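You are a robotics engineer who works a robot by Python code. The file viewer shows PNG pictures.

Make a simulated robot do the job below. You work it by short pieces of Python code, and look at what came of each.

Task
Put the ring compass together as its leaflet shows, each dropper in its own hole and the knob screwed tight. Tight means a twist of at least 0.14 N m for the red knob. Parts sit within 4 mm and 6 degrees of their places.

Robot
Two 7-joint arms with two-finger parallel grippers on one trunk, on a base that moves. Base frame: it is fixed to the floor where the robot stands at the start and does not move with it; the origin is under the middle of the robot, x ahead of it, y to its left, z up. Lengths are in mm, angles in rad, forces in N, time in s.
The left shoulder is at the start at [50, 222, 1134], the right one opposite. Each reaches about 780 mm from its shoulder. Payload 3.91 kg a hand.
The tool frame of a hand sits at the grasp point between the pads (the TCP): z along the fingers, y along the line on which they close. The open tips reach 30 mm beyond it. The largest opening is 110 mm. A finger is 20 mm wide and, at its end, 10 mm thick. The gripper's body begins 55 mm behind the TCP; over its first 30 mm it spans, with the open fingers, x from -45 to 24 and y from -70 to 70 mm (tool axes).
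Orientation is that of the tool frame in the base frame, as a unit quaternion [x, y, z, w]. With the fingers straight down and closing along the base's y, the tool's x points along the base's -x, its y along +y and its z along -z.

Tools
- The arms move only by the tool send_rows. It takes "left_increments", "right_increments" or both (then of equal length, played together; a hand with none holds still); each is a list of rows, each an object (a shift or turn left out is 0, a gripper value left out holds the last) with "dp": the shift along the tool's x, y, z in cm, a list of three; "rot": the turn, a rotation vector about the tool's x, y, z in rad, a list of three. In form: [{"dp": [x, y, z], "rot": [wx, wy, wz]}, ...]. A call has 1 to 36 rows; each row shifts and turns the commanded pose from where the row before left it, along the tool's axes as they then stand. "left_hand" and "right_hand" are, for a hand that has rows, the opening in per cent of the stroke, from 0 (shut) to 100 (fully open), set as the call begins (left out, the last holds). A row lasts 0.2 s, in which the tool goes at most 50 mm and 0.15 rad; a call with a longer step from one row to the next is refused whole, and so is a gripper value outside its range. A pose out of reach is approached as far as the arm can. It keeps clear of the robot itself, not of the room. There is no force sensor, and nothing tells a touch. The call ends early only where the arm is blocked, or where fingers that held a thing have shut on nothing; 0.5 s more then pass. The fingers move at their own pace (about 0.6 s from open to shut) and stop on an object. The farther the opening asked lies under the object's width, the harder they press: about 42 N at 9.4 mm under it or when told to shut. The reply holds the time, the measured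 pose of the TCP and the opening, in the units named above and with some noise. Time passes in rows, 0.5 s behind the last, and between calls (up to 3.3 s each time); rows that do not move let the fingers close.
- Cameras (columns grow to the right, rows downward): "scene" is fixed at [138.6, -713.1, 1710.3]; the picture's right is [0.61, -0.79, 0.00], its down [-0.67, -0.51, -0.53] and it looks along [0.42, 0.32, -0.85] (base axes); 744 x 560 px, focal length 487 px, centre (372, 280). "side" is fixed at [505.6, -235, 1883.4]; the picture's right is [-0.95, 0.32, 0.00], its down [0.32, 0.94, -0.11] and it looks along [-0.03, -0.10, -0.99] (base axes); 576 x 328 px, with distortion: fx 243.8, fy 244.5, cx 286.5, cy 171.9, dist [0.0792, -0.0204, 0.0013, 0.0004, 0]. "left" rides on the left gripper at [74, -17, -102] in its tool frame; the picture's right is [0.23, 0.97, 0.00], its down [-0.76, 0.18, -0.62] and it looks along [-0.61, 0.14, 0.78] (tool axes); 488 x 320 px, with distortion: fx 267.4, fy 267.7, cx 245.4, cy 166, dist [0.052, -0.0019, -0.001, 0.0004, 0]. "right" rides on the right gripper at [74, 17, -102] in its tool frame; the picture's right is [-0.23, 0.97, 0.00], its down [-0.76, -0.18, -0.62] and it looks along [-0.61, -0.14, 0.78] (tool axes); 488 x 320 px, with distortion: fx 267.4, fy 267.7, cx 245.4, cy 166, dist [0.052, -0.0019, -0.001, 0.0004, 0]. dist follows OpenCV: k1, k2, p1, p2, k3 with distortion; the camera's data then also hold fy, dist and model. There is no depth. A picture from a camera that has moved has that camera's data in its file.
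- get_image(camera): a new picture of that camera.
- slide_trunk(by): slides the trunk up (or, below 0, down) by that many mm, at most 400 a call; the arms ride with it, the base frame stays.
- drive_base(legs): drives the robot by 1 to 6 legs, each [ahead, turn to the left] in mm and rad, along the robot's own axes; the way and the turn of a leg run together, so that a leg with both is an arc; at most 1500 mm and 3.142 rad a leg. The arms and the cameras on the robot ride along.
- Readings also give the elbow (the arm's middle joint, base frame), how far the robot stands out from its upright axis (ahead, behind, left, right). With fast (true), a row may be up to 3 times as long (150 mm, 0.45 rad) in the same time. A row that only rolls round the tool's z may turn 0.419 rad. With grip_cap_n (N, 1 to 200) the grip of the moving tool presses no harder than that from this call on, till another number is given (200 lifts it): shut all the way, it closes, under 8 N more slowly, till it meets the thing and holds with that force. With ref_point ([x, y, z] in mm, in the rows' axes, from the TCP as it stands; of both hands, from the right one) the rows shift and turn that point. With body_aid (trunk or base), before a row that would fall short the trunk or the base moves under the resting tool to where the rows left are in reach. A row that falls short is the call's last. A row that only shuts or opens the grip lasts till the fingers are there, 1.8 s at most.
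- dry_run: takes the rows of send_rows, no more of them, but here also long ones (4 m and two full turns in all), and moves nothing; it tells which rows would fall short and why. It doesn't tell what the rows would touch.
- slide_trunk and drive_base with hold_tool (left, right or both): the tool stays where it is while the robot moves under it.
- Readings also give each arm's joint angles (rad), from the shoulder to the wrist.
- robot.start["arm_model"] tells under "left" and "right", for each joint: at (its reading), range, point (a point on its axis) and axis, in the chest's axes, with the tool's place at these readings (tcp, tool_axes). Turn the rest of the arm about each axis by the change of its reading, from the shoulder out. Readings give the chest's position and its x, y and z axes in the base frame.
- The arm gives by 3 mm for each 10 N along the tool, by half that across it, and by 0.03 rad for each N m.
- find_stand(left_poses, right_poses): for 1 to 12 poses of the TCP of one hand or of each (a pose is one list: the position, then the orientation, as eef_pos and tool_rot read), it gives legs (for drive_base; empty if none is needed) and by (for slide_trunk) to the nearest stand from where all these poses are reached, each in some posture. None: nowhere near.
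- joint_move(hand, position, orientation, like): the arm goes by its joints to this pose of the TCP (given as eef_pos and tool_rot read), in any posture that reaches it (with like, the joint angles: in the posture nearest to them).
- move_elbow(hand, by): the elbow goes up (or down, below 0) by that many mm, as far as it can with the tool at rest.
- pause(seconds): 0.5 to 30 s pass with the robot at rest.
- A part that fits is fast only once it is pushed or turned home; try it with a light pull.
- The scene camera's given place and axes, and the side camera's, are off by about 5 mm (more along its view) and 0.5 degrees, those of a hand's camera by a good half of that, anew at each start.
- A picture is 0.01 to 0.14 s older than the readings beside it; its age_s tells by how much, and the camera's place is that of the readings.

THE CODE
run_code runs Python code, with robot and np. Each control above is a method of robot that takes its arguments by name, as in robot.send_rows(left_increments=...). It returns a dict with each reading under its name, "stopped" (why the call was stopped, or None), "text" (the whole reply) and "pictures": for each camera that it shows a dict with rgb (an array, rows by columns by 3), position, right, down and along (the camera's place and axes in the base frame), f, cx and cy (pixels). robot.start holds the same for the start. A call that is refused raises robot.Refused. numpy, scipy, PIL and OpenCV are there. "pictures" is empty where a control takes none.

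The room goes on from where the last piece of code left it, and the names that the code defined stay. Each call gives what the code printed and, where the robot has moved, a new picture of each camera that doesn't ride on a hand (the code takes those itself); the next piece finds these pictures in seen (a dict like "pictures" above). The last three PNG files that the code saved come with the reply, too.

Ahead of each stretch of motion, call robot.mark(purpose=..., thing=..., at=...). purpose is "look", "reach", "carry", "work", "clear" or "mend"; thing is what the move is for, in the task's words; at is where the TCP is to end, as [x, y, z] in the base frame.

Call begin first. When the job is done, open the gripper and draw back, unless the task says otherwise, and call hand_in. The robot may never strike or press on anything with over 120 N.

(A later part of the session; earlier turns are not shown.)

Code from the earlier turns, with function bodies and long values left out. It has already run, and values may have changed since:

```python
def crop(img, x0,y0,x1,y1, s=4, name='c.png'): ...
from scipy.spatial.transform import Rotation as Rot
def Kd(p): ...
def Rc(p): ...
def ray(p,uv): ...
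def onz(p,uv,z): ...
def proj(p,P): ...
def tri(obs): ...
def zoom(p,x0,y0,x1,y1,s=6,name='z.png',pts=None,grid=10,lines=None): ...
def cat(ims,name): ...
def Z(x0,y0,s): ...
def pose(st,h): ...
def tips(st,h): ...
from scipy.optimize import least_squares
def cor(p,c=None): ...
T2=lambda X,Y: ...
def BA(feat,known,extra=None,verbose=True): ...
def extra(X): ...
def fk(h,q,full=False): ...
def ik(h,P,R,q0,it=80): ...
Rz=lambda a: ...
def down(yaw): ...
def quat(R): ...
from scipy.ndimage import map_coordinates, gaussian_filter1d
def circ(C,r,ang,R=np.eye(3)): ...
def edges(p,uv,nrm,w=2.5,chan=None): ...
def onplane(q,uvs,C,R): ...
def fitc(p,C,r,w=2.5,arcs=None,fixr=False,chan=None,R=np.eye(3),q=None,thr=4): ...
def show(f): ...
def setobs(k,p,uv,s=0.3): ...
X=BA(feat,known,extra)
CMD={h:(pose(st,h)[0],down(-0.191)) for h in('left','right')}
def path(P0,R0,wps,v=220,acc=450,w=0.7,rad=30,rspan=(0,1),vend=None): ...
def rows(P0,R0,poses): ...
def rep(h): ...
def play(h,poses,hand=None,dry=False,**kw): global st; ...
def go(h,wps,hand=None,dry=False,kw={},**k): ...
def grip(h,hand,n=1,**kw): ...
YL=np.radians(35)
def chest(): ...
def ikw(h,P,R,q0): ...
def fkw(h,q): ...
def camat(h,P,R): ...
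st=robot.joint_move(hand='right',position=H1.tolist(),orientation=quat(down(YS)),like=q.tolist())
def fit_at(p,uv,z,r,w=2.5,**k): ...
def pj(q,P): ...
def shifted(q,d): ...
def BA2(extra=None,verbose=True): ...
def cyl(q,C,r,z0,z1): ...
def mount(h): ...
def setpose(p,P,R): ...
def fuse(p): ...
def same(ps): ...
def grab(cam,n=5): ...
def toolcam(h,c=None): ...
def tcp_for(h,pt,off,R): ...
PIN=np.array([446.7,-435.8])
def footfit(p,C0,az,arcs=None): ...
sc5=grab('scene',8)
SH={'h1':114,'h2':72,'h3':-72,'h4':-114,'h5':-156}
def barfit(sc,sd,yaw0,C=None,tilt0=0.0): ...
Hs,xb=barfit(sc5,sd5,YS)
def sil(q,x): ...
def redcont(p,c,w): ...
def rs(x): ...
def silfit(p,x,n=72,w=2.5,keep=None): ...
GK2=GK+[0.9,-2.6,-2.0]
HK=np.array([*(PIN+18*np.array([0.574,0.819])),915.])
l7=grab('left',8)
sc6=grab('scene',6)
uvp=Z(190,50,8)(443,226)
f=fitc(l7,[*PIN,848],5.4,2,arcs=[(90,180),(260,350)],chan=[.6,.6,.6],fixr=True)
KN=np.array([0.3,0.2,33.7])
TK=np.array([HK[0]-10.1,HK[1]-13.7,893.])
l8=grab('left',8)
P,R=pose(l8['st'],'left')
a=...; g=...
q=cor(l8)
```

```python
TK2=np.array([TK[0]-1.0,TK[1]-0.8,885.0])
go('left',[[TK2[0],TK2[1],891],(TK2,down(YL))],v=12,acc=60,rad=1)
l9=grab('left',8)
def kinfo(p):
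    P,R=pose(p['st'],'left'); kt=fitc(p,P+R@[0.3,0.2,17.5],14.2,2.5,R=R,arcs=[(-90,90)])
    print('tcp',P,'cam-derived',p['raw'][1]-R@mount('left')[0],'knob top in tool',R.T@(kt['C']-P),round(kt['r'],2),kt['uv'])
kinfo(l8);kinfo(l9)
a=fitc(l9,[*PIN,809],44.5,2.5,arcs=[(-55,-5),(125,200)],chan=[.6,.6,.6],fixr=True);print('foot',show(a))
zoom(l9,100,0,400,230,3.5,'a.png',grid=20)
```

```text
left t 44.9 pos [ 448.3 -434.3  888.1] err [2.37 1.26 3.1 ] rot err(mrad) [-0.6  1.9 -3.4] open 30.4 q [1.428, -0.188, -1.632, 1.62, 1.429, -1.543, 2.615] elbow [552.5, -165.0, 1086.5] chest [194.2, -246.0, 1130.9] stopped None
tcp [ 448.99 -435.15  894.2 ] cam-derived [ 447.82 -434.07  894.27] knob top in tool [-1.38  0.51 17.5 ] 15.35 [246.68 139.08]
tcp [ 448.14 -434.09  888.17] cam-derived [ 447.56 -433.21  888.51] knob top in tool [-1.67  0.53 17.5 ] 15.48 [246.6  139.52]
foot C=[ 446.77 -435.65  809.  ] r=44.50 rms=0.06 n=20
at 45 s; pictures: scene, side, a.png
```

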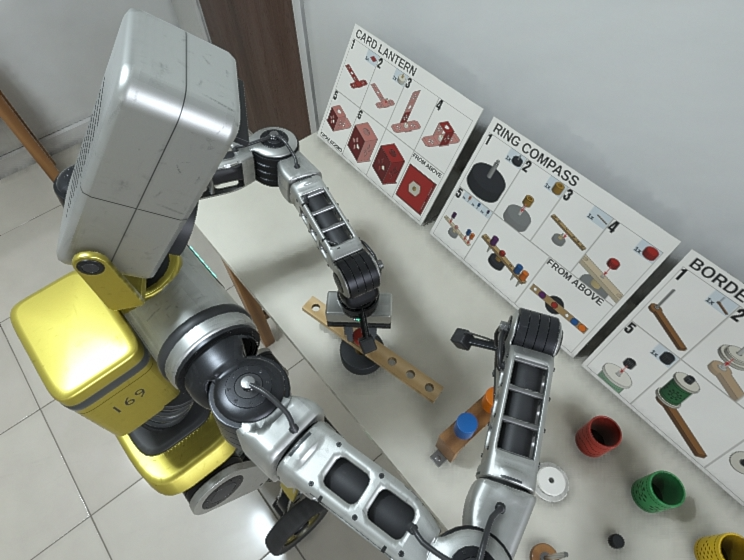

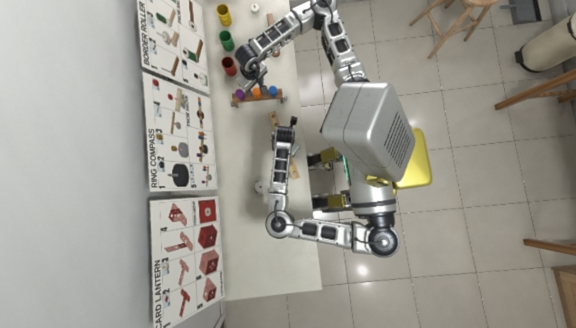

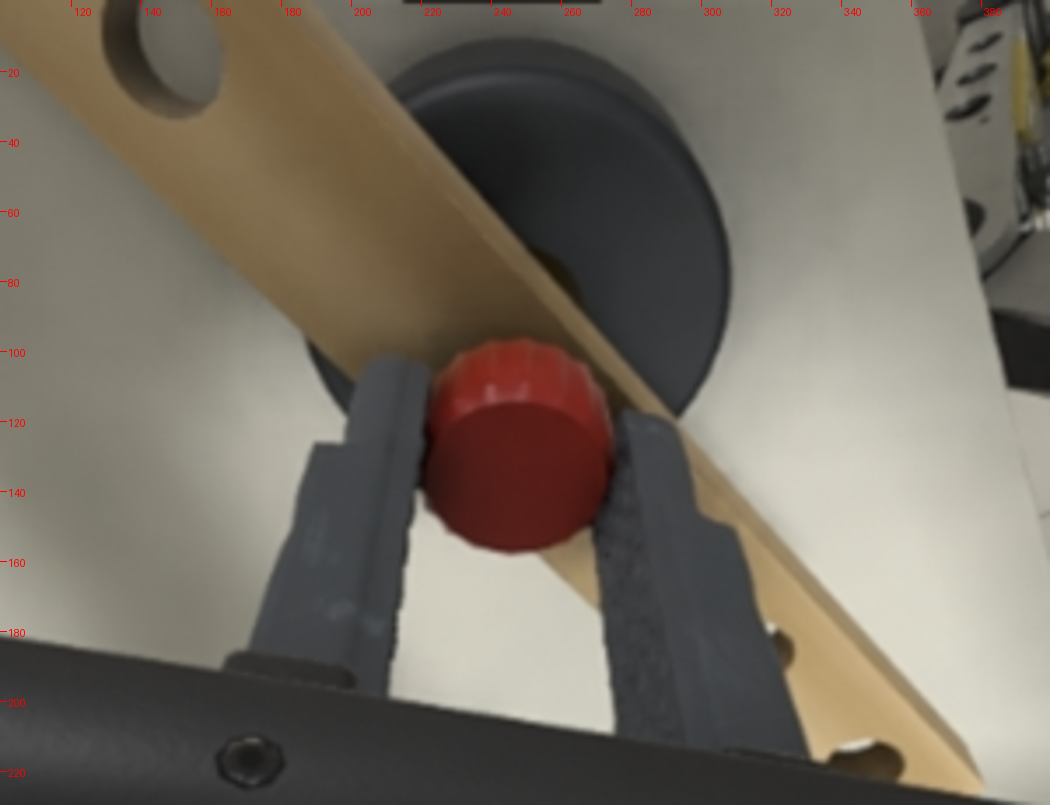

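```python
sc7=grab('scene',8); sd7=grab('side',6)
def scfoot(p): return fitc(p,[*PIN,780],44.5,2,arcs=[(150,255)],chan=[.6,.6,.6],fixr=True)['C']
def scbar(p,yaw,w=2.5,C=None):
    C=PIN if C is None else C; out={}
    for k in('h1','h3','h4','h5'):
        c=np.array([*(C-SH[k]*np.array([np.cos(yaw),np.sin(yaw)])),848.]); f=fitc(p,c,8.1,w); f=fitc(p,f['C'],8.1,1.5); out[k]=f['C'][:2]
    d=out['h5']-out['h3']; print(out,np.degrees(np.arctan2(d[1],d[0])).round(1))
for p in(sc5,sc6,sc7):
    print(scfoot(p)); scbar(p,np.radians(-89.3))
cat([zoom(p,295,280,450,410,4,None) for p in(sc6,sc7)],'a.png')
```

```text
[ 446.51 -435.73  780.  ]
{'h1': array([ 443.91, -322.18]), 'h3': array([ 448.15, -508.33]), 'h4': array([ 448.79, -550.62]), 'h5': array([ 449.16, -592.89])} -89.3
[ 446.46 -435.65  780.  ]
{'h1': array([ 443.45, -322.27]), 'h3': array([ 448.17, -508.3 ]), 'h4': array([ 448.79, -550.63]), 'h5': array([ 449.15, -592.84])} -89.3
[ 446.32 -435.9   780.  ]
{'h1': array([ 445.37, -320.17]), 'h3': array([ 446.79, -509.13]), 'h4': array([ 446.72, -551.52]), 'h5': array([ 446.35, -593.66])} -90.3
at 45 s; pictures: a.png
```

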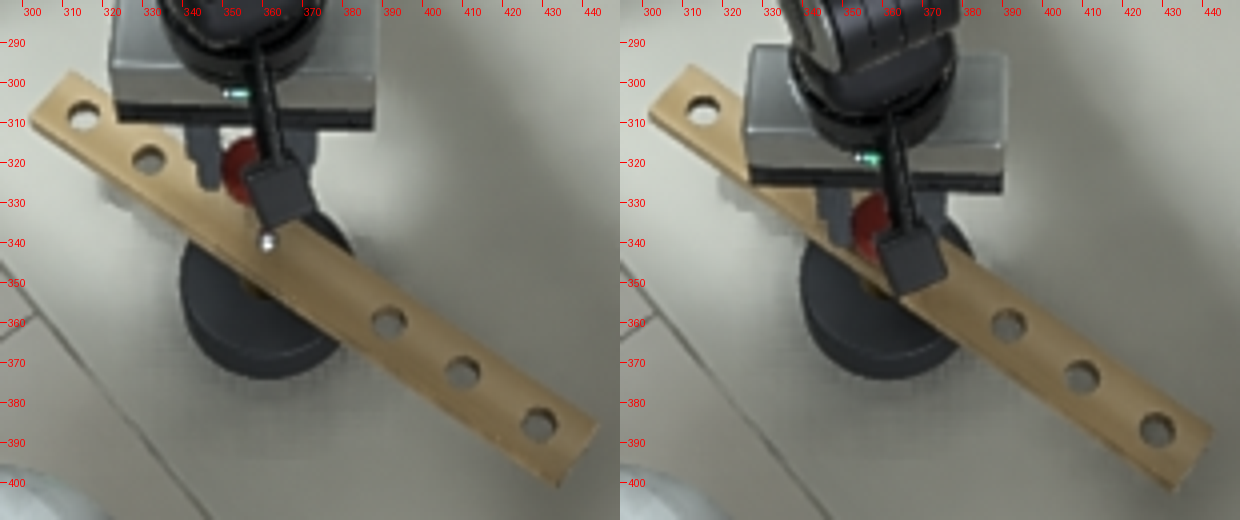

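```python
yawL=YL; LOG=[]
def roll(total,dpos=(0,0,0),step=0.36,hand=None,lead=0,**kw):
    """roll the left hand about its axis; total<0 is clockwise; dpos is spread over the slow first and last rows"""
    global yawL
    a=abs(total); sg=np.sign(total); P0=CMD['left'][0]; dpos=np.array(dpos,float)
    if step<=0.15:
        n=int(np.ceil(a/step)); inc=[a/n]*n; fr=np.arange(1,n+1)/n
    else:
        n=int(np.ceil((a-0.28)/step)); inc=[0.14]+[(a-0.28)/n]*n+[0.14]; fr=[0.5]*(n+1)+[1]
    ps=[CMD['left']]*lead+[(P0+dpos*f,down(yawL+sg*c)) for f,c in zip(fr,np.cumsum(inc))]
    play('left',ps,hand,**kw); yawL+=total
    LOG.append((round(yawL,2),st['left_eef_pos'][2],CMD['left'][0][2]))
robot.mark(purpose='work',thing='red knob',at=[*PIN,882])
roll(-2.4,(0.2,0.3,-1.4))
l10=grab('left',6);kinfo(l10); sc8=grab('scene',6);print(scfoot(sc8))
cat([zoom(l10,100,0,400,230,2.3,None,grid=20),zoom(sc8,295,280,450,410,4,None)],'a.png')
```

```text
left t 46.9 pos [ 447.3 -436.4  888. ] err [ 1.17 -1.14  4.4 ] rot err(mrad) [-1.3  1.6  0.1] open 30.4 q [1.494, -0.201, -1.691, 1.613, 1.492, -1.466, 0.225] elbow [551.7, -171.0, 1108.5] chest [193.9, -246.5, 1132.6] stopped None
tcp [ 447.09 -436.5   887.99] cam-derived [ 446.3  -436.91  887.98] knob top in tool [-0.3   0.28 17.5 ] 14.3 [246.75 137.39]
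[ 446.32 -436.01  780.  ]
at 47 s; pictures: scene, side, a.png
```

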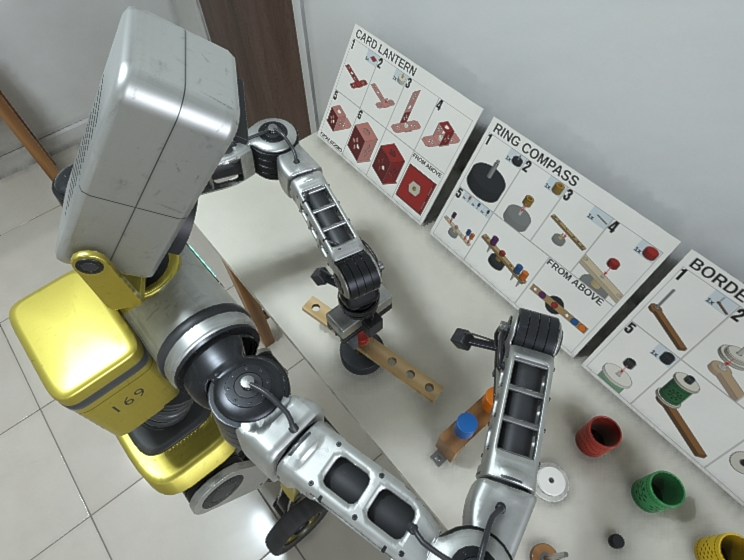

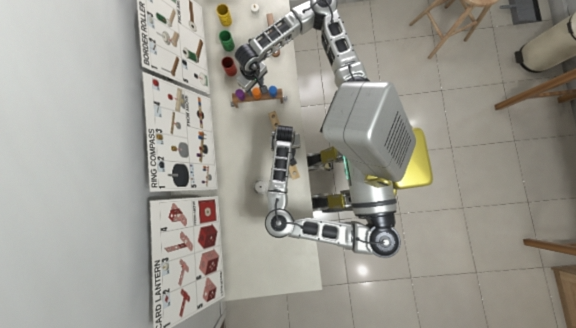

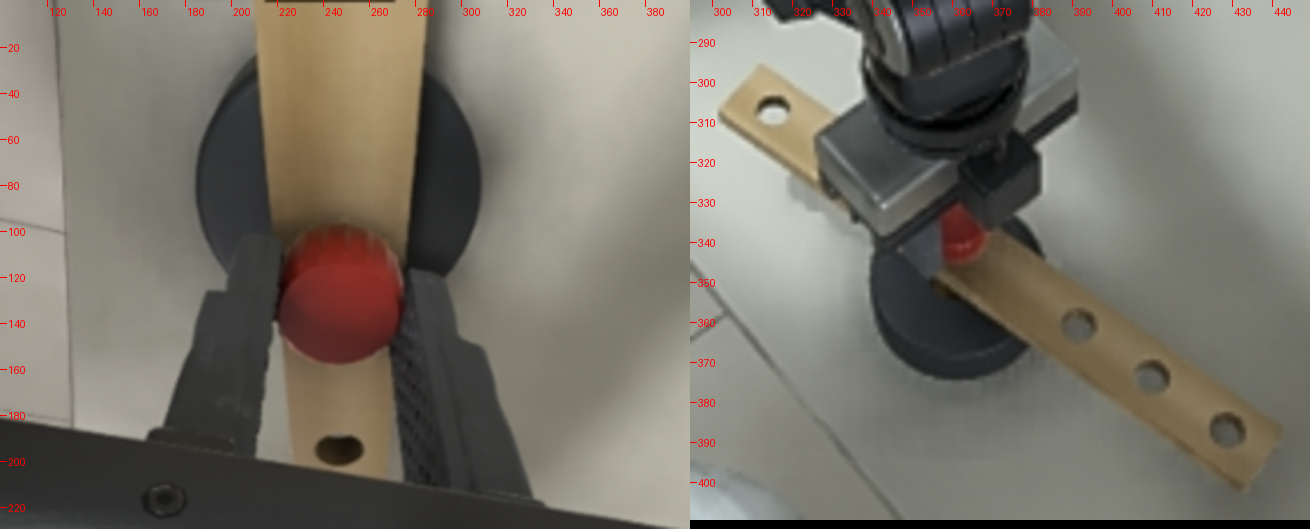

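```python
roll(-2.8,(0,0,-0.4))
l11=grab('left',6);kinfo(l11); sc9=grab('scene',6);print(scfoot(sc9))
cat([zoom(l11,100,0,400,230,2.3,None,grid=20),zoom(sc9,295,280,450,410,4,None)],'a.png')
```

```text
left t 49.0 pos [ 445.5 -434.   886.9] err [-0.63  1.26  3.7 ] rot err(mrad) [ 3.  -2.6  2.7] open 30.4 q [1.534, -0.206, -1.73, 1.62, 1.525, -1.424, -2.564] elbow [552.0, -171.1, 1124.4] chest [193.8, -245.6, 1134.7] stopped None
tcp [ 445.64 -433.84  887.09] cam-derived [ 446.11 -433.22  887.85] knob top in tool [-0.85  0.13 17.5 ] 14.65 [246.24 138.16]
[ 446.33 -435.98  780.  ]
at 49 s; pictures: scene, side, a.png
```

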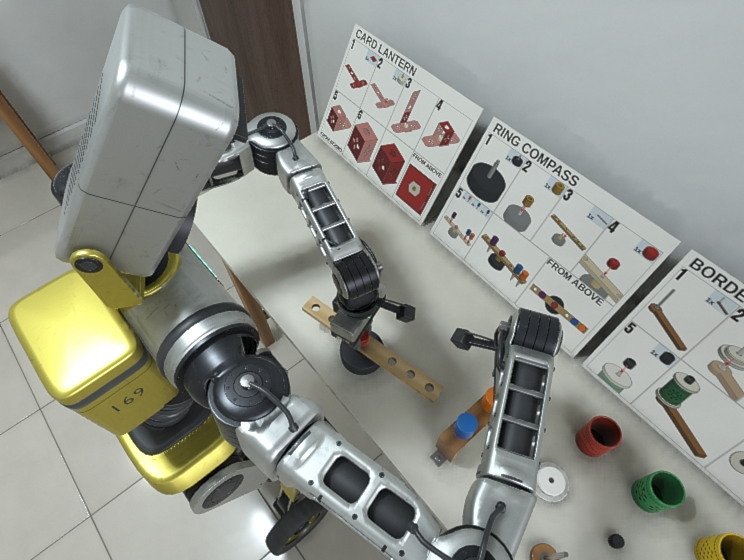

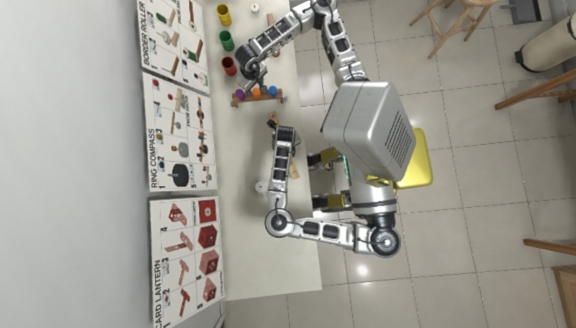

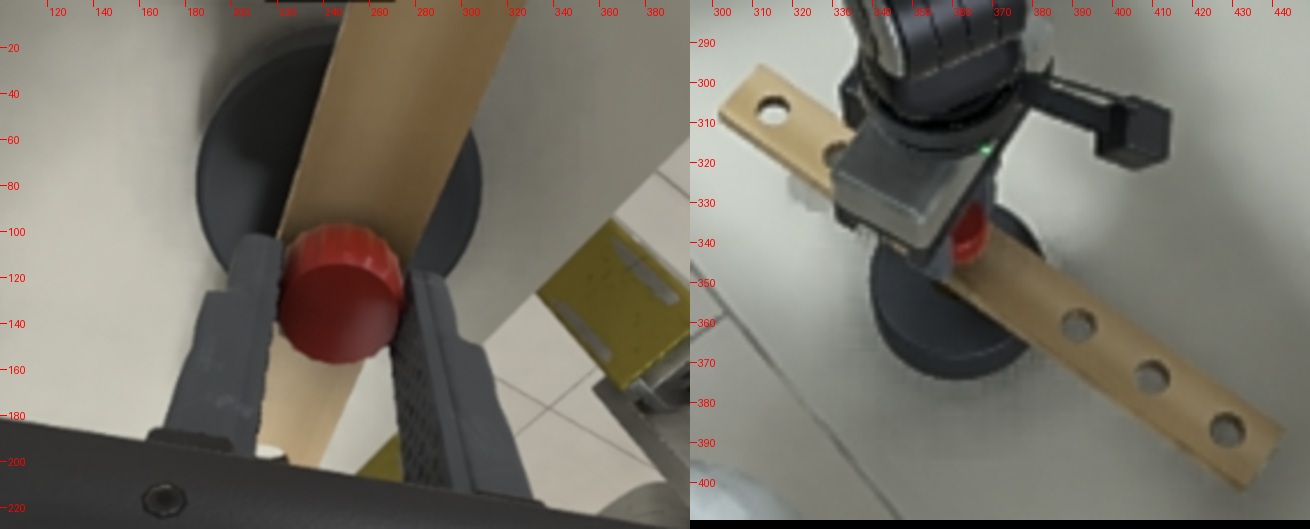

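```python
def foot_tool(p,draw=False):
    q=toolcam('left'); P,R=pose(p['st'],'left'); zf=P[2]-809
    ang=np.radians(np.r_[np.arange(62,128,2.),np.arange(-140,-75,2.)])
    uv=proj(q,circ([0,0,zf],44.5,ang)); n=uv-proj(q,[0,0,zf]); n/=np.linalg.norm(n,axis=1)[:,None]
    e,sg=edges(p,uv,n,3.5,[.6,.6,.6])
    col=lambda U:np.array([map_coordinates(p['f32'][:,:,k],[U[:,1],U[:,0]],order=1) for k in range(3)]).T
    ci,co=col(e-2.5*n),col(e+2.5*n)
    ok=(sg>8)&(ci[:,0]-ci[:,2]<6)&(co[:,0]/co[:,2]<1.25)
    e=e[ok]
    s=least_squares(lambda x:np.linalg.norm(onplane(q,e,[0,0,x[2]],np.eye(3))[:,:2]-x[:2],axis=1)-44.5,[0,0,zf],loss='cauchy',f_scale=.15)
    print('foot in tool',s.x,'n',len(e),'res',np.median(np.abs(s.fun)).round(2),'reading',round(zf,2)); return e
ims=[]
for p in(l8,l9,l10,l11): ims.append(zoom(p,170,0,325,170,2.2,None,pts=foot_tool(p),grid=0))
cat(ims,'a.png')
cat([zoom(p,210,85,285,165,4.3,None) for p in(l8,l9,l10,l11)],'b.png')
```

```text
foot in tool [ 1.76 -0.14 85.45] n 36 res 0.04 reading 85.2
foot in tool [ 1.49 -0.34 79.39] n 37 res 0.03 reading 79.17
foot in tool [ 1.33 -0.15 79.11] n 60 res 0.07 reading 78.99
foot in tool [ 1.4   0.01 78.66] n 59 res 0.06 reading 78.09
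at 49 s; pictures: a.png, b.png
```

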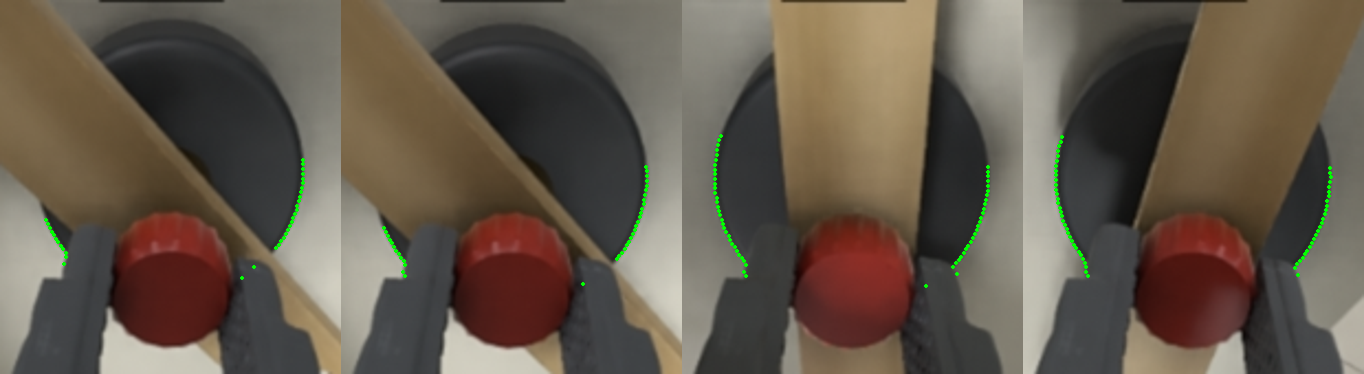

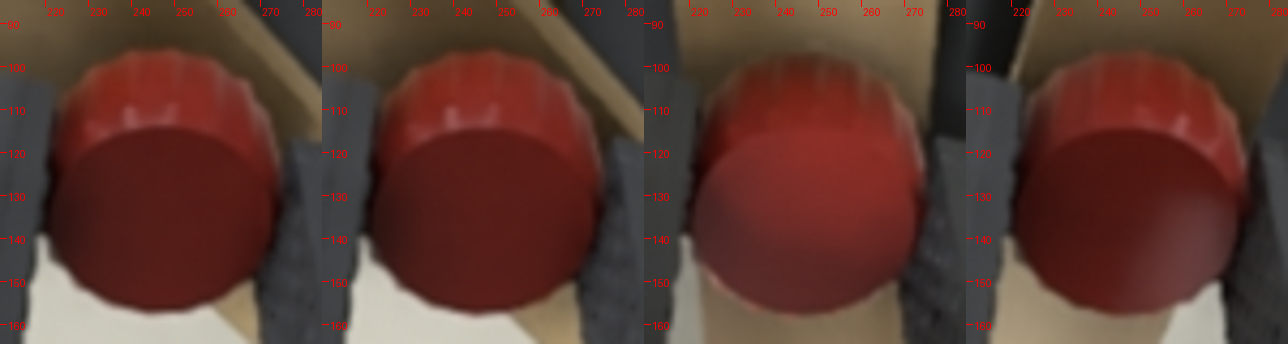

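```python
Pc=CMD['left'][0].copy()
play('left',[(np.array([Pc[0],Pc[1],z]),down(yawL)) for z in(886,888.8)])
l12=grab('left',6);foot_tool(l12);kinfo(l12); sc10=grab('scene',6);print(scfoot(sc10))
cat([zoom(p,170,0,325,170,4,None) for p in(l11,l12)],'a.png')
```

```text
left t 49.5 pos [ 445.6 -434.1  886.9] err [-0.53  1.16 -1.9 ] rot err(mrad) [ 1.5 -1.3  1.2] open 30.4 q [1.534, -0.204, -1.73, 1.62, 1.527, -1.426, -2.567] elbow [555.0, -171.5, 1122.0] chest [193.9, -246.1, 1134.4] stopped None
foot in tool [ 1.4  -0.05 78.72] n 59 res 0.06 reading 78.1
tcp [ 445.74 -433.92  887.1 ] cam-derived [ 446.2  -433.4   887.78] knob top in tool [-0.71  0.21 17.5 ] 14.51 [246.44 137.98]
[ 446.33 -436.    780.  ]
at 50 s; pictures: scene, side, a.png
```

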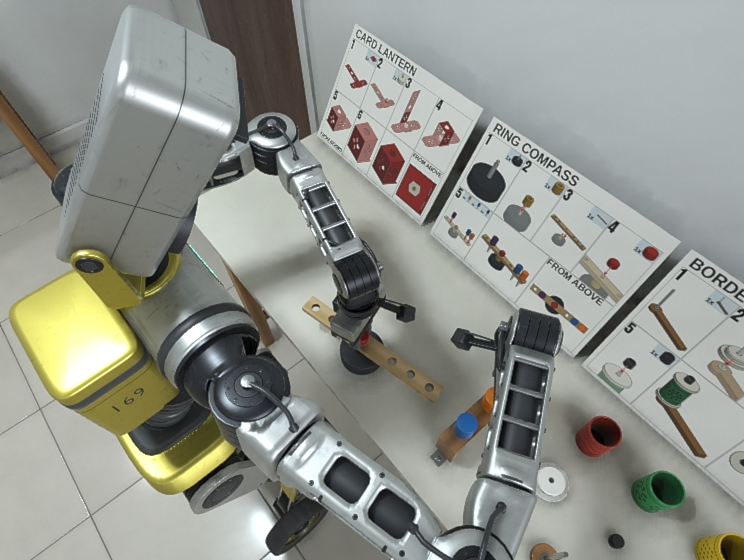

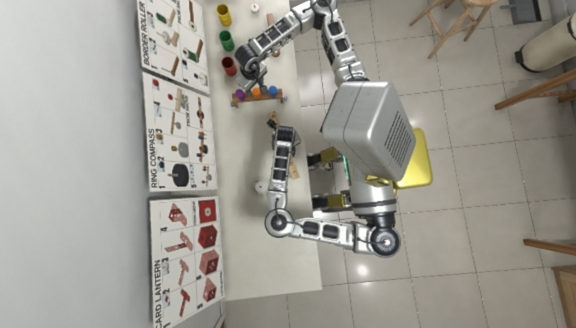

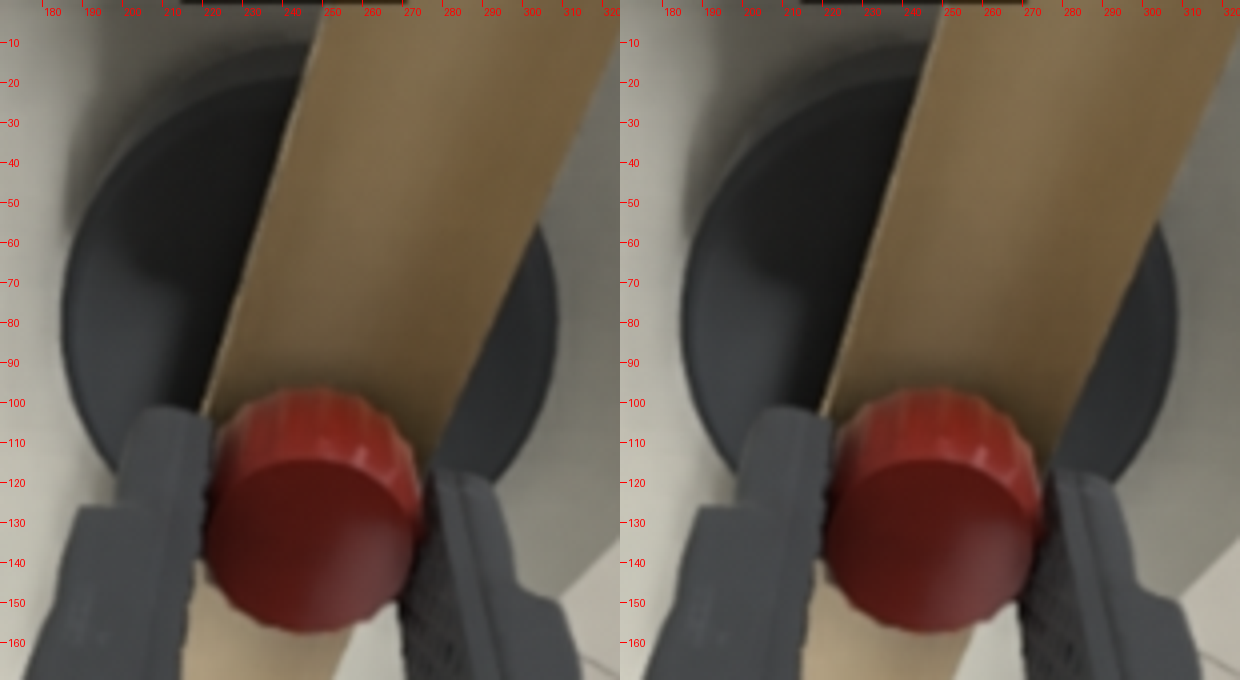

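```python
def rewind(z,cap=9,amt=5.3):
    roll(amt,(0,0,z-CMD['left'][0][2]),step=0.41,hand=42,lead=1)
    grip('left',0,n=3,grip_cap_n=cap)
    p=grab('left',6);foot_tool(p);return p
def stroke(amt,dz):
    roll(-amt,(0,0,dz),step=0.38)
    p=grab('left',6);foot_tool(p); s=grab('scene',4); print(scfoot(s)); return p
la=rewind(886.0)
lb=stroke(5.3,-1.5)
cat([zoom(p,170,0,325,170,4,None) for p in(la,lb)],'a.png')
```

```text
left t 53.4 pos [ 446.9 -435.   886.9] err [0.77 0.26 0.9 ] rot err(mrad) [ 0.7 -1.9 -2.2] open 46.1 q [1.457, -0.192, -1.665, 1.621, 1.454, -1.504, 2.724] elbow [552.0, -163.3, 1098.0] chest [194.1, -245.7, 1132.5] stopped None
left t 55.4 pos [ 447.7 -434.8  885.9] err [ 1.57  0.46 -0.1 ] rot err(mrad) [ 0.7 -1.9 -2.2] open 30.6 q [1.456, -0.195, -1.665, 1.618, 1.454, -1.506, 2.724] elbow [552.5, -166.8, 1101.6] chest [194.2, -245.7, 1132.6] stopped None
foot in tool [ 0.39 -0.26 77.75] n 43 res 0.05 reading 77.1
left t 59.0 pos [ 446.5 -436.4  884.7] err [ 0.37 -1.14  0.2 ] rot err(mrad) [ 0.   0.  -1.6] open 30.6 q [1.525, -0.206, -1.733, 1.613, 1.52, -1.421, -2.574] elbow [551.8, -169.0, 1119.8] chest [193.4, -246.2, 1135.3] stopped None
foot in tool [ 0.21 -0.22 76.73] n 58 res 0.05 reading 75.97
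[ 446.32 -436.01  780.  ]
at 59 s; pictures: scene, side, a.png
```

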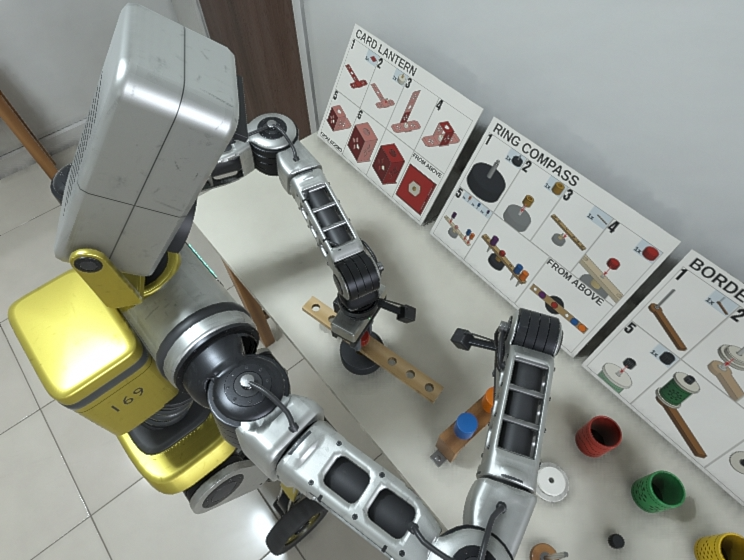

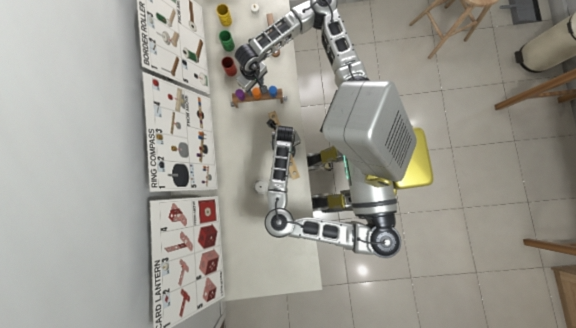

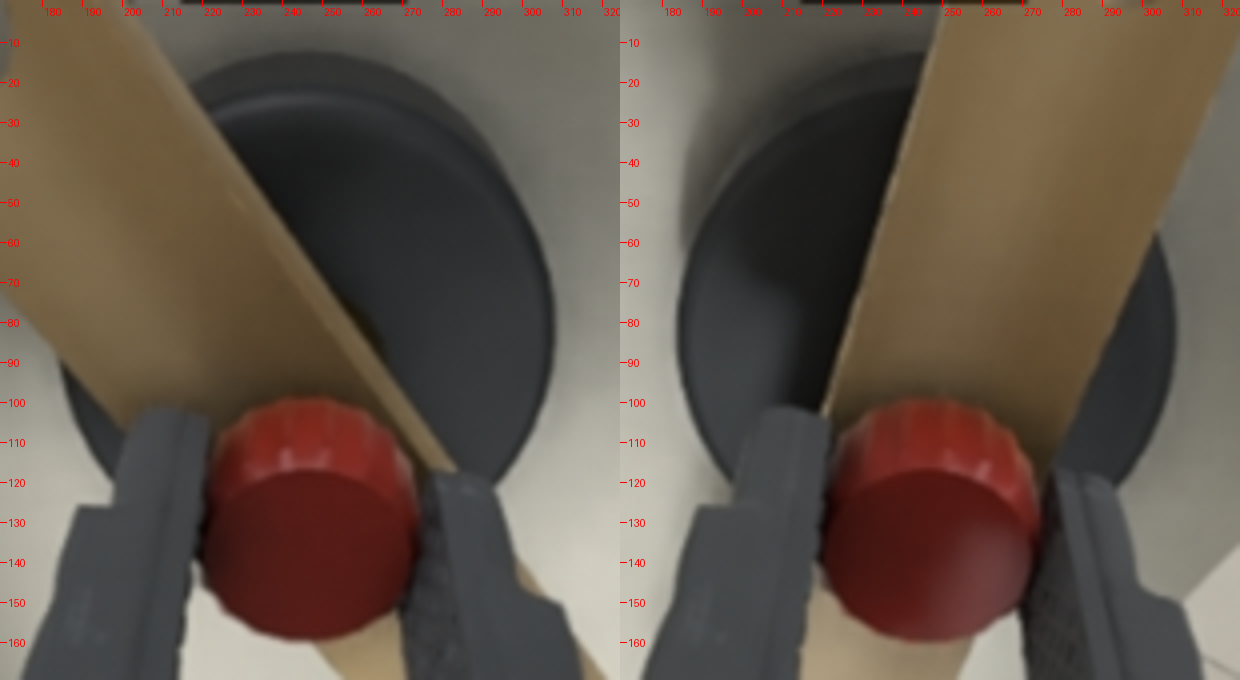

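```python
la=rewind(885.0); lb=stroke(5.3,-1.3)
lc=rewind(884.0); ld=stroke(5.3,-1.3)
cat([zoom(p,170,0,325,170,2.2,None,grid=20) for p in(la,lb,lc,ld)],'a.png')
cat([zoom(p,210,85,285,165,4.3,None) for p in(la,lb,lc,ld)],'b.png')
```

```text
left t 62.9 pos [ 447.2 -434.2  885.6] err [1.07 1.06 0.6 ] rot err(mrad) [3.7 1.4 4.1] open 46.5 q [1.45, -0.195, -1.665, 1.616, 1.452, -1.51, 2.726] elbow [550.8, -166.2, 1097.4] chest [194.4, -245.3, 1135.0] stopped None
left t 64.6 pos [ 447.6 -434.7  885.7] err [1.47 0.56 0.7 ] rot err(mrad) [ 1.9  0.7 -2.2] open 31.2 q [1.452, -0.194, -1.665, 1.618, 1.45, -1.506, 2.721] elbow [552.1, -167.1, 1094.1] chest [194.5, -245.5, 1135.0] stopped None
foot in tool [ 0.64 -0.41 77.15] n 42 res 0.05 reading 76.65
left t 68.2 pos [ 447.  -436.4  885.2] err [ 0.87 -1.14  1.5 ] rot err(mrad) [-4.1 -1.7 -5.7] open 30.8 q [1.531, -0.208, -1.74, 1.614, 1.522, -1.412, -2.574] elbow [551.2, -169.8, 1120.5] chest [195.6, -246.3, 1137.0] stopped None
foot in tool [-0.27 -0.15 76.09] n 59 res 0.06 reading 76.25
[ 446.32 -435.98  780.  ]
left t 72.0 pos [ 446.7 -433.9  885.6] err [0.57 1.36 1.6 ] rot err(mrad) [-1.2 -2.6  2.2] open 45.8 q [1.449, -0.192, -1.665, 1.623, 1.445, -1.508, 2.731] elbow [551.3, -169.5, 1095.5] chest [194.6, -246.4, 1132.9] stopped None
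left t 73.8 pos [ 447.1 -435.6  884.7] err [ 0.97 -0.34  0.7 ] rot err(mrad) [ 0.7 -1.9 -2.2] open 30.6 q [1.449, -0.192, -1.663, 1.621, 1.445, -1.506, 2.723] elbow [551.3, -169.5, 1095.5] chest [194.7, -246.6, 1132.9] stopped None
foot in tool [ 0.61 -0.07 77.06] n 43 res 0.04 reading 75.79
left t 77.4 pos [ 446.  -434.7  883.2] err [-0.13  0.56  0.5 ] rot err(mrad) [-5.6 -0.3  1.2] open 30.7 q [1.531, -0.202, -1.742, 1.621, 1.518, -1.407, -2.566] elbow [551.6, -170.8, 1120.4] chest [194.4, -246.6, 1135.3] stopped None
foot in tool [-0.05 -0.15 75.29] n 58 res 0.04 reading 74.19
[ 446.27 -435.96  780.  ]
at 77 s; pictures: scene, side, a.png, b.png
```

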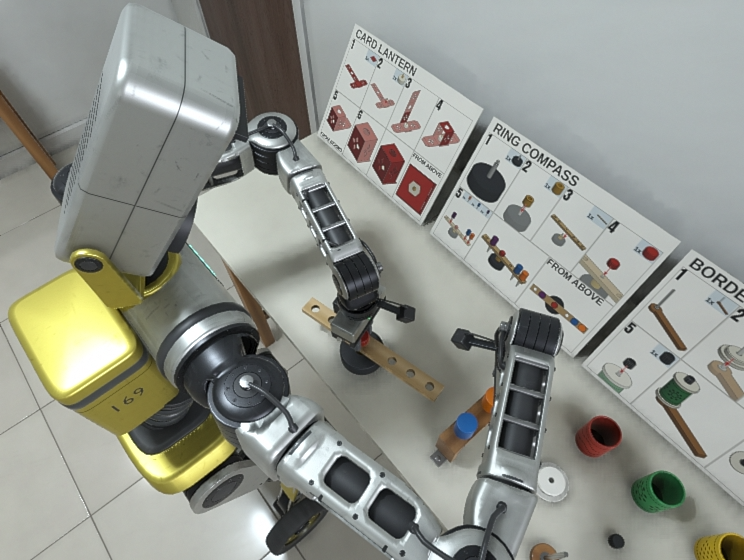

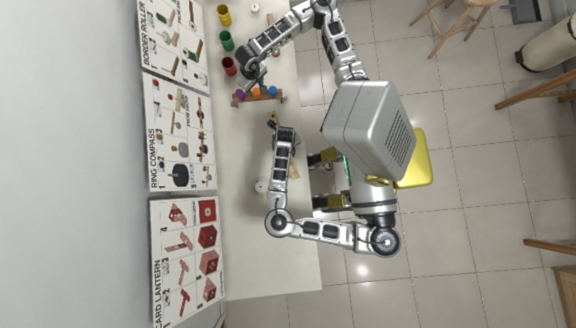

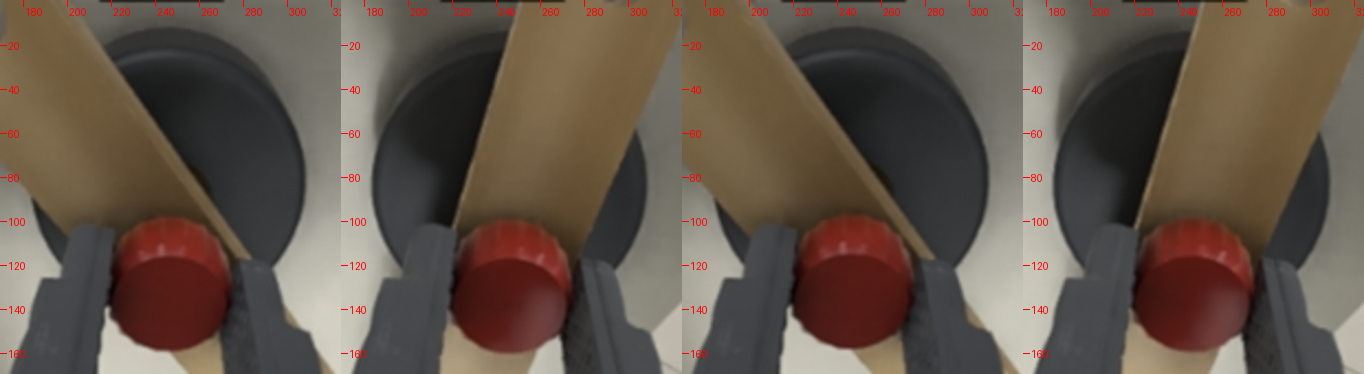

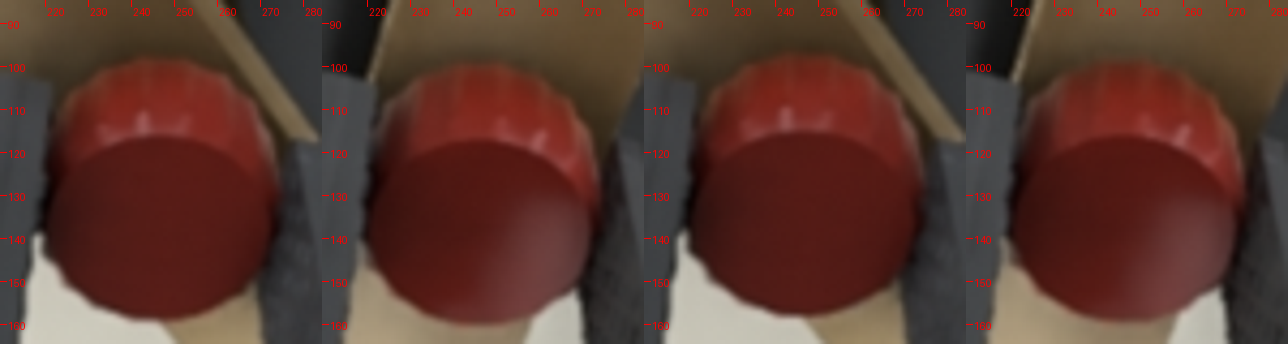

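```python
def foot_x(p):
    q=toolcam('left'); P,R=pose(p['st'],'left')
    import io,contextlib
    with contextlib.redirect_stdout(io.StringIO()): e=foot_tool(p)
    return least_squares(lambda x:np.linalg.norm(onplane(q,e,[0,0,x[2]],np.eye(3))[:,:2]-x[:2],axis=1)-44.5,[0,0,P[2]-809],loss='cauchy',f_scale=.15).x
def knob_h(p):
    q=toolcam('left'); fx=foot_x(p)
    ang=np.radians(np.arange(115,230,2.)); uv=proj(q,circ([0,0,18],15.4,ang)); n=uv-proj(q,[0,0,18]); n/=np.linalg.norm(n,axis=1)[:,None]
    e,sg=edges(p,uv,n,4,[0,1,0]); e=e[sg>5]
    s=least_squares(lambda z:np.linalg.norm(onplane(q,e,[0,0,z[0]],np.eye(3))[:,:2]-(fx[:2]+[-1.1,0.25]),axis=1)-15.5,[18.],loss='cauchy',f_scale=.3)
    return round(809+fx[2]-s.x[0],2),round(s.x[0],2)
print([knob_h(p) for p in(l9,l10,l11,l12,la,lb,lc,ld)])
sc11=grab('scene',8)
for p in(sc5,sc10,sc11): scbar(p,np.radians(-89.5))
for p in(l11,lb,ld):
    pass
cat([zoom(p,295,280,450,410,4,None) for p in(sc10,sc11)],'a.png')
```

```text
[(np.float64(869.79), np.float64(18.6)), (np.float64(869.19), np.float64(18.92)), (np.float64(869.03), np.float64(18.63)), (np.float64(869.09), np.float64(18.63)), (np.float64(868.03), np.float64(18.12)), (np.float64(866.72), np.float64(18.38)), (np.float64(866.66), np.float64(19.4)), (np.float64(865.42), np.float64(18.86))]
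{'h1': array([ 443.89, -322.19]), 'h3': array([ 448.13, -508.31]), 'h4': array([ 448.76, -550.65]), 'h5': array([ 449.19, -592.86])} -89.3
{'h1': array([ 445.42, -320.09]), 'h3': array([ 446.78, -509.16]), 'h4': array([ 446.75, -551.53]), 'h5': array([ 446.34, -593.67])} -90.3
{'h1': array([ 442.92, -321.49]), 'h3': array([ 447.36, -508.35]), 'h4': array([ 448.38, -550.48]), 'h5': array([ 448.56, -592.84])} -89.2
at 77 s; pictures: a.png
```

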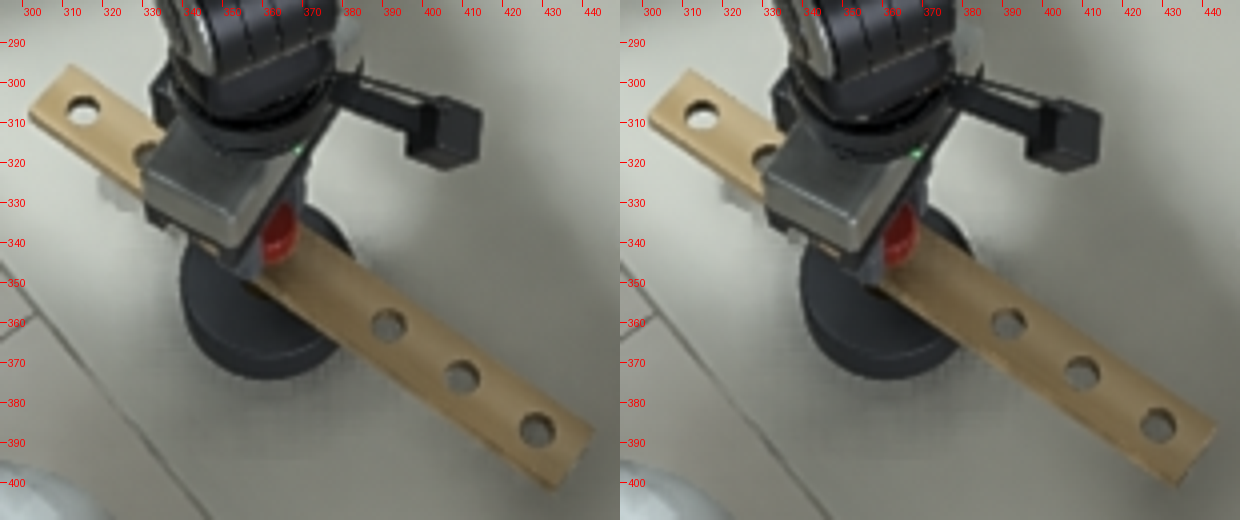

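```python
le=rewind(882.9); print(knob_h(le))
lf=stroke(2.65,-0.7); print(knob_h(lf))
sc12=grab('scene',6); scbar(sc12,np.radians(-89.5))
cat([zoom(p,210,85,285,165,6,None) for p in(le,lf)],'b.png')
```

```text
left t 81.3 pos [ 447.4 -435.8  883.1] err [ 1.27 -0.54  0.2 ] rot err(mrad) [1.9 0.7 0.4] open 46.8 q [1.445, -0.194, -1.667, 1.614, 1.443, -1.506, 2.723] elbow [553.0, -166.2, 1096.1] chest [195.2, -247.1, 1133.2] stopped None
left t 83.0 pos [ 447.9 -435.4  883.4] err [ 1.77 -0.14  0.5 ] rot err(mrad) [-1.2 -2.6  2.2] open 30.9 q [1.445, -0.19, -1.667, 1.618, 1.443, -1.506, 2.724] elbow [553.0, -166.2, 1096.1] chest [195.2, -247.2, 1133.2] stopped None
foot in tool [ 1.3  -0.23 74.91] n 43 res 0.05 reading 74.32
(np.float64(865.7), np.float64(18.21))
left t 85.3 pos [ 447.4 -435.8  882.9] err [ 1.27 -0.54  0.7 ] rot err(mrad) [-5.   3.8  4.1] open 30.8 q [1.506, -0.199, -1.717, 1.618, 1.499, -1.436, 0.084] elbow [552.6, -167.6, 1111.0] chest [195.3, -247.2, 1133.5] stopped None
foot in tool [ 0.88 -0.27 74.06] n 59 res 0.04 reading 73.75
[ 446.3  -435.92  780.  ]
(np.float64(865.47), np.float64(17.58))
{'h1': array([ 441.66, -321.78]), 'h3': array([ 448.46, -508.31]), 'h4': array([ 448.95, -550.34]), 'h5': array([ 449.72, -592.38])} -89.1
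at 85 s; pictures: scene, side, b.png
```

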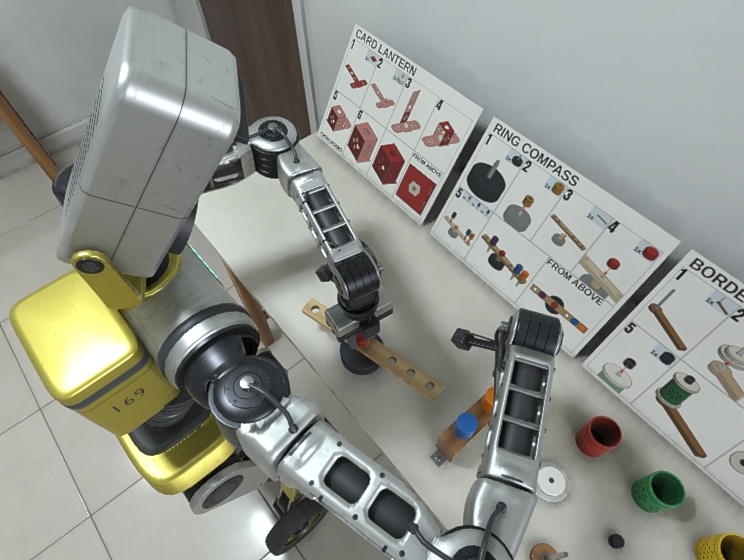

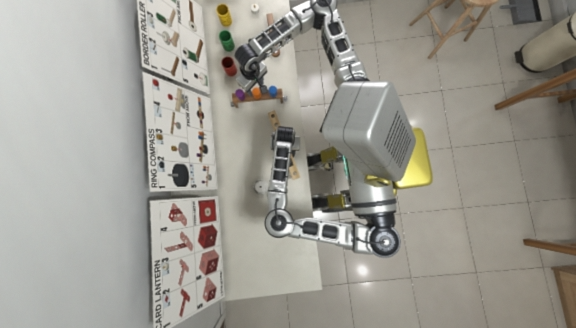

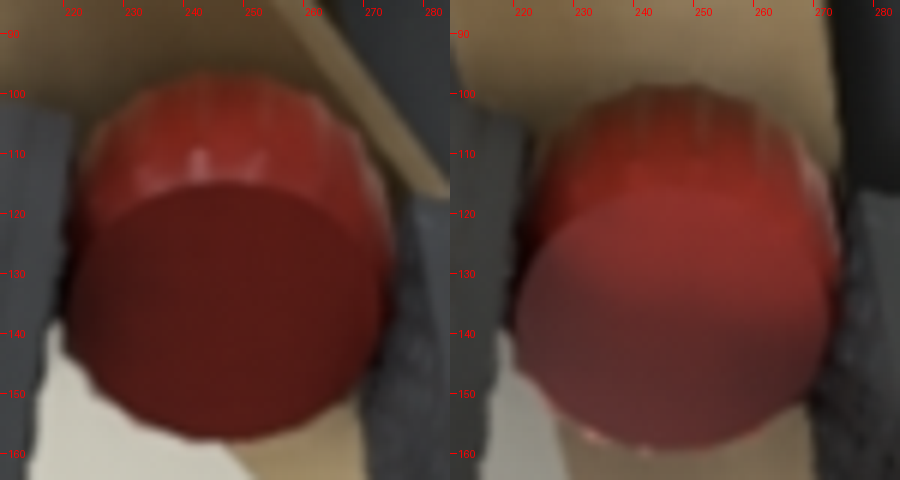

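```python
lg=stroke(2.65,-0.7); print(knob_h(lg))
sc13=grab('scene',6); sd13=grab('side',6)
cat([zoom(p,210,85,285,165,6,None) for p in(le,lg)],'b.png')
scbar(sc13,np.radians(-89.5))
```

```text
left t 87.5 pos [ 447.1 -434.3  882.8] err [0.97 0.96 1.3 ] rot err(mrad) [ 1.7 -4.1 -0.1] open 30.9 q [1.543, -0.206, -1.749, 1.623, 1.529, -1.401, -2.562] elbow [549.3, -168.9, 1122.9] chest [193.9, -245.6, 1133.1] stopped None
foot in tool [ 1.83 -0.06 73.49] n 57 res 0.05 reading 73.7
[ 446.6  -436.24  780.  ]
(np.float64(864.94), np.float64(17.55))
{'h1': array([ 444.64, -322.9 ]), 'h3': array([ 447.26, -508.29]), 'h4': array([ 447.38, -550.48]), 'h5': array([ 447.53, -592.65])} -89.8
at 87 s; pictures: scene, side, b.png
```

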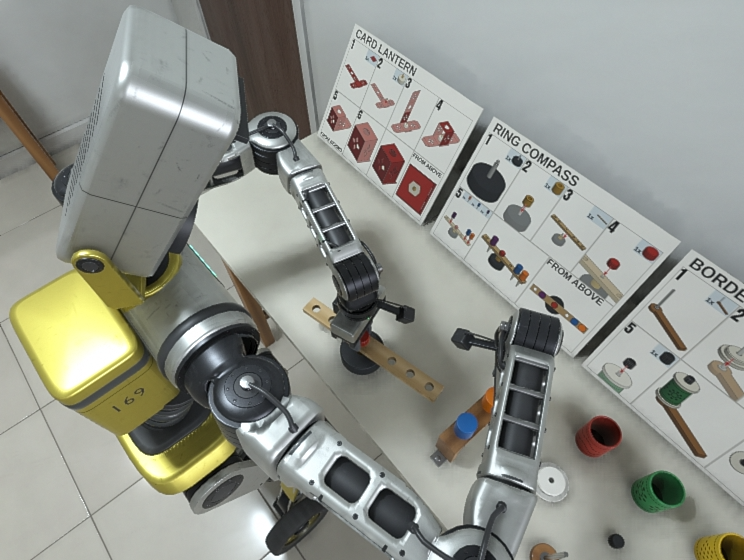

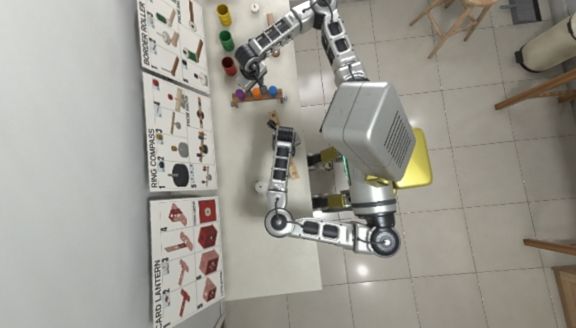

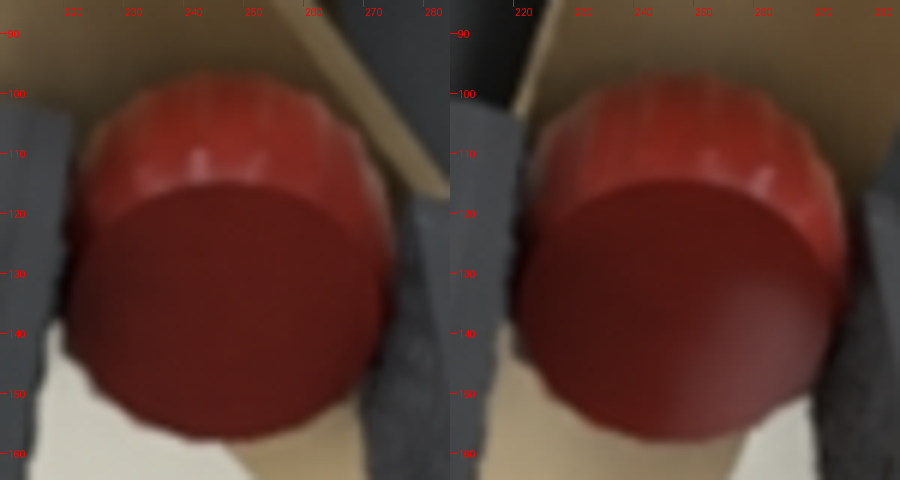

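```python
def knurl(p):
    q=toolcam('left')
    ang=np.radians(np.arange(112,250,1.)); uv=proj(q,circ([0,0,18],15.4,ang)); n=uv-proj(q,[0,0,18]); n/=np.linalg.norm(n,axis=1)[:,None]
    e,sg=edges(p,uv,n,4,[0,1,0]); e=e[sg>5]; Pp=onplane(q,e,[0,0,18],np.eye(3))[:,:2]
    s=least_squares(lambda c:np.linalg.norm(Pp-c[:2],axis=1)-c[2],[0,0,15.5],loss='cauchy',f_scale=.3); a=np.arctan2(*(Pp-s.x[:2]).T[::-1])%(2*np.pi)-np.pi; r=np.clip(s.fun,-.4,.4)
    sp={k:np.mean(r*np.exp(1j*k*a)) for k in(14,16,18,20,24)}
    return {k:(round(abs(v),3),round(np.degrees(np.angle(v))/k,1)) for k,v in sp.items()}
for n_,p in(('l8',l8),('l9',l9),('l11',l11),('la',la),('lb',lb),('lc',lc),('ld',ld),('le',le),('lf',lf),('lg',lg)): print(n_,{k:(float(a),float(b)) for k,(a,b) in knurl(p).items()})
```

```text
l8 {14: (0.038, 5.0), 16: (0.036, -10.5), 18: (0.068, -6.0), 20: (0.014, -2.8), 24: (0.006, -6.7)}
l9 {14: (0.036, 5.4), 16: (0.04, 11.2), 18: (0.063, -6.5), 20: (0.012, -1.9), 24: (0.006, -5.2)}
l11 {14: (0.038, 6.1), 16: (0.053, -8.9), 18: (0.063, -6.3), 20: (0.019, 0.2), 24: (0.016, -4.5)}
la {14: (0.039, -11.8), 16: (0.02, -6.1), 18: (0.082, 0.7), 20: (0.024, 5.5), 24: (0.032, -1.0)}
lb {14: (0.045, 10.1), 16: (0.025, 6.9), 18: (0.057, -3.4), 20: (0.016, -2.2), 24: (0.012, -2.6)}
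lc {14: (0.034, -12.5), 16: (0.034, -6.7), 18: (0.066, -0.5), 20: (0.024, 3.2), 24: (0.027, -1.3)}
ld {14: (0.058, 8.4), 16: (0.008, 9.3), 18: (0.057, -3.4), 20: (0.011, -2.2), 24: (0.015, -5.2)}
le {14: (0.032, 10.7), 16: (0.034, -5.7), 18: (0.07, -1.0), 20: (0.02, 2.9), 24: (0.021, -0.7)}
lf {14: (0.064, 5.8), 16: (0.051, 8.1), 18: (0.037, -6.2), 20: (0.004, 8.2), 24: (0.005, -2.5)}
lg {14: (0.069, 10.9), 16: (0.018, -8.4), 18: (0.08, -1.4), 20: (0.022, -0.4), 24: (0.012, -4.9)}
at 87 s; pictures: none, as the robot has not moved
```

```python
def yawerr(p):
    (P,R),c,A=p['raw']; R2=A@mount('left')[1].T
    return [round(Rot.from_matrix(r@CMD['left'][1].T).as_rotvec()[2]*1000,1) for r in(R,R2)]
roll(-0.25,(0,0,-1.5),step=0.065,hand=0,lead=1,grip_cap_n=18)
lh=grab('left',6);foot_tool(lh);print(knob_h(lh),yawerr(lh),knurl(lh)[18])
sc14=grab('scene',6); print(scfoot(sc14))
cat([zoom(p,200,75,295,175,6,None) for p in(lg,lh)],'b.png')
cat([zoom(p,295,280,450,420,4,None) for p in(sc13,sc14)],'a.png')
```

```text
left t 88.8 pos [ 447.5 -434.7  882.3] err [1.37 0.56 2.3 ] rot err(mrad) [ 1.1 -4.3  3.6] open 31.3 q [1.538, -0.206, -1.749, 1.618, 1.527, -1.403, -2.813] elbow [553.6, -170.6, 1120.4] chest [193.5, -245.4, 1133.2] stopped None
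foot in tool [ 1.5  -0.08 72.95] n 56 res 0.04 reading 73.29
(np.float64(864.87), np.float64(17.07)) [np.float64(3.6), np.float64(1.8)] (np.float64(0.047), np.float64(3.4))
[ 446.59 -436.16  780.  ]
at 89 s; pictures: scene, side, b.png, a.png
```

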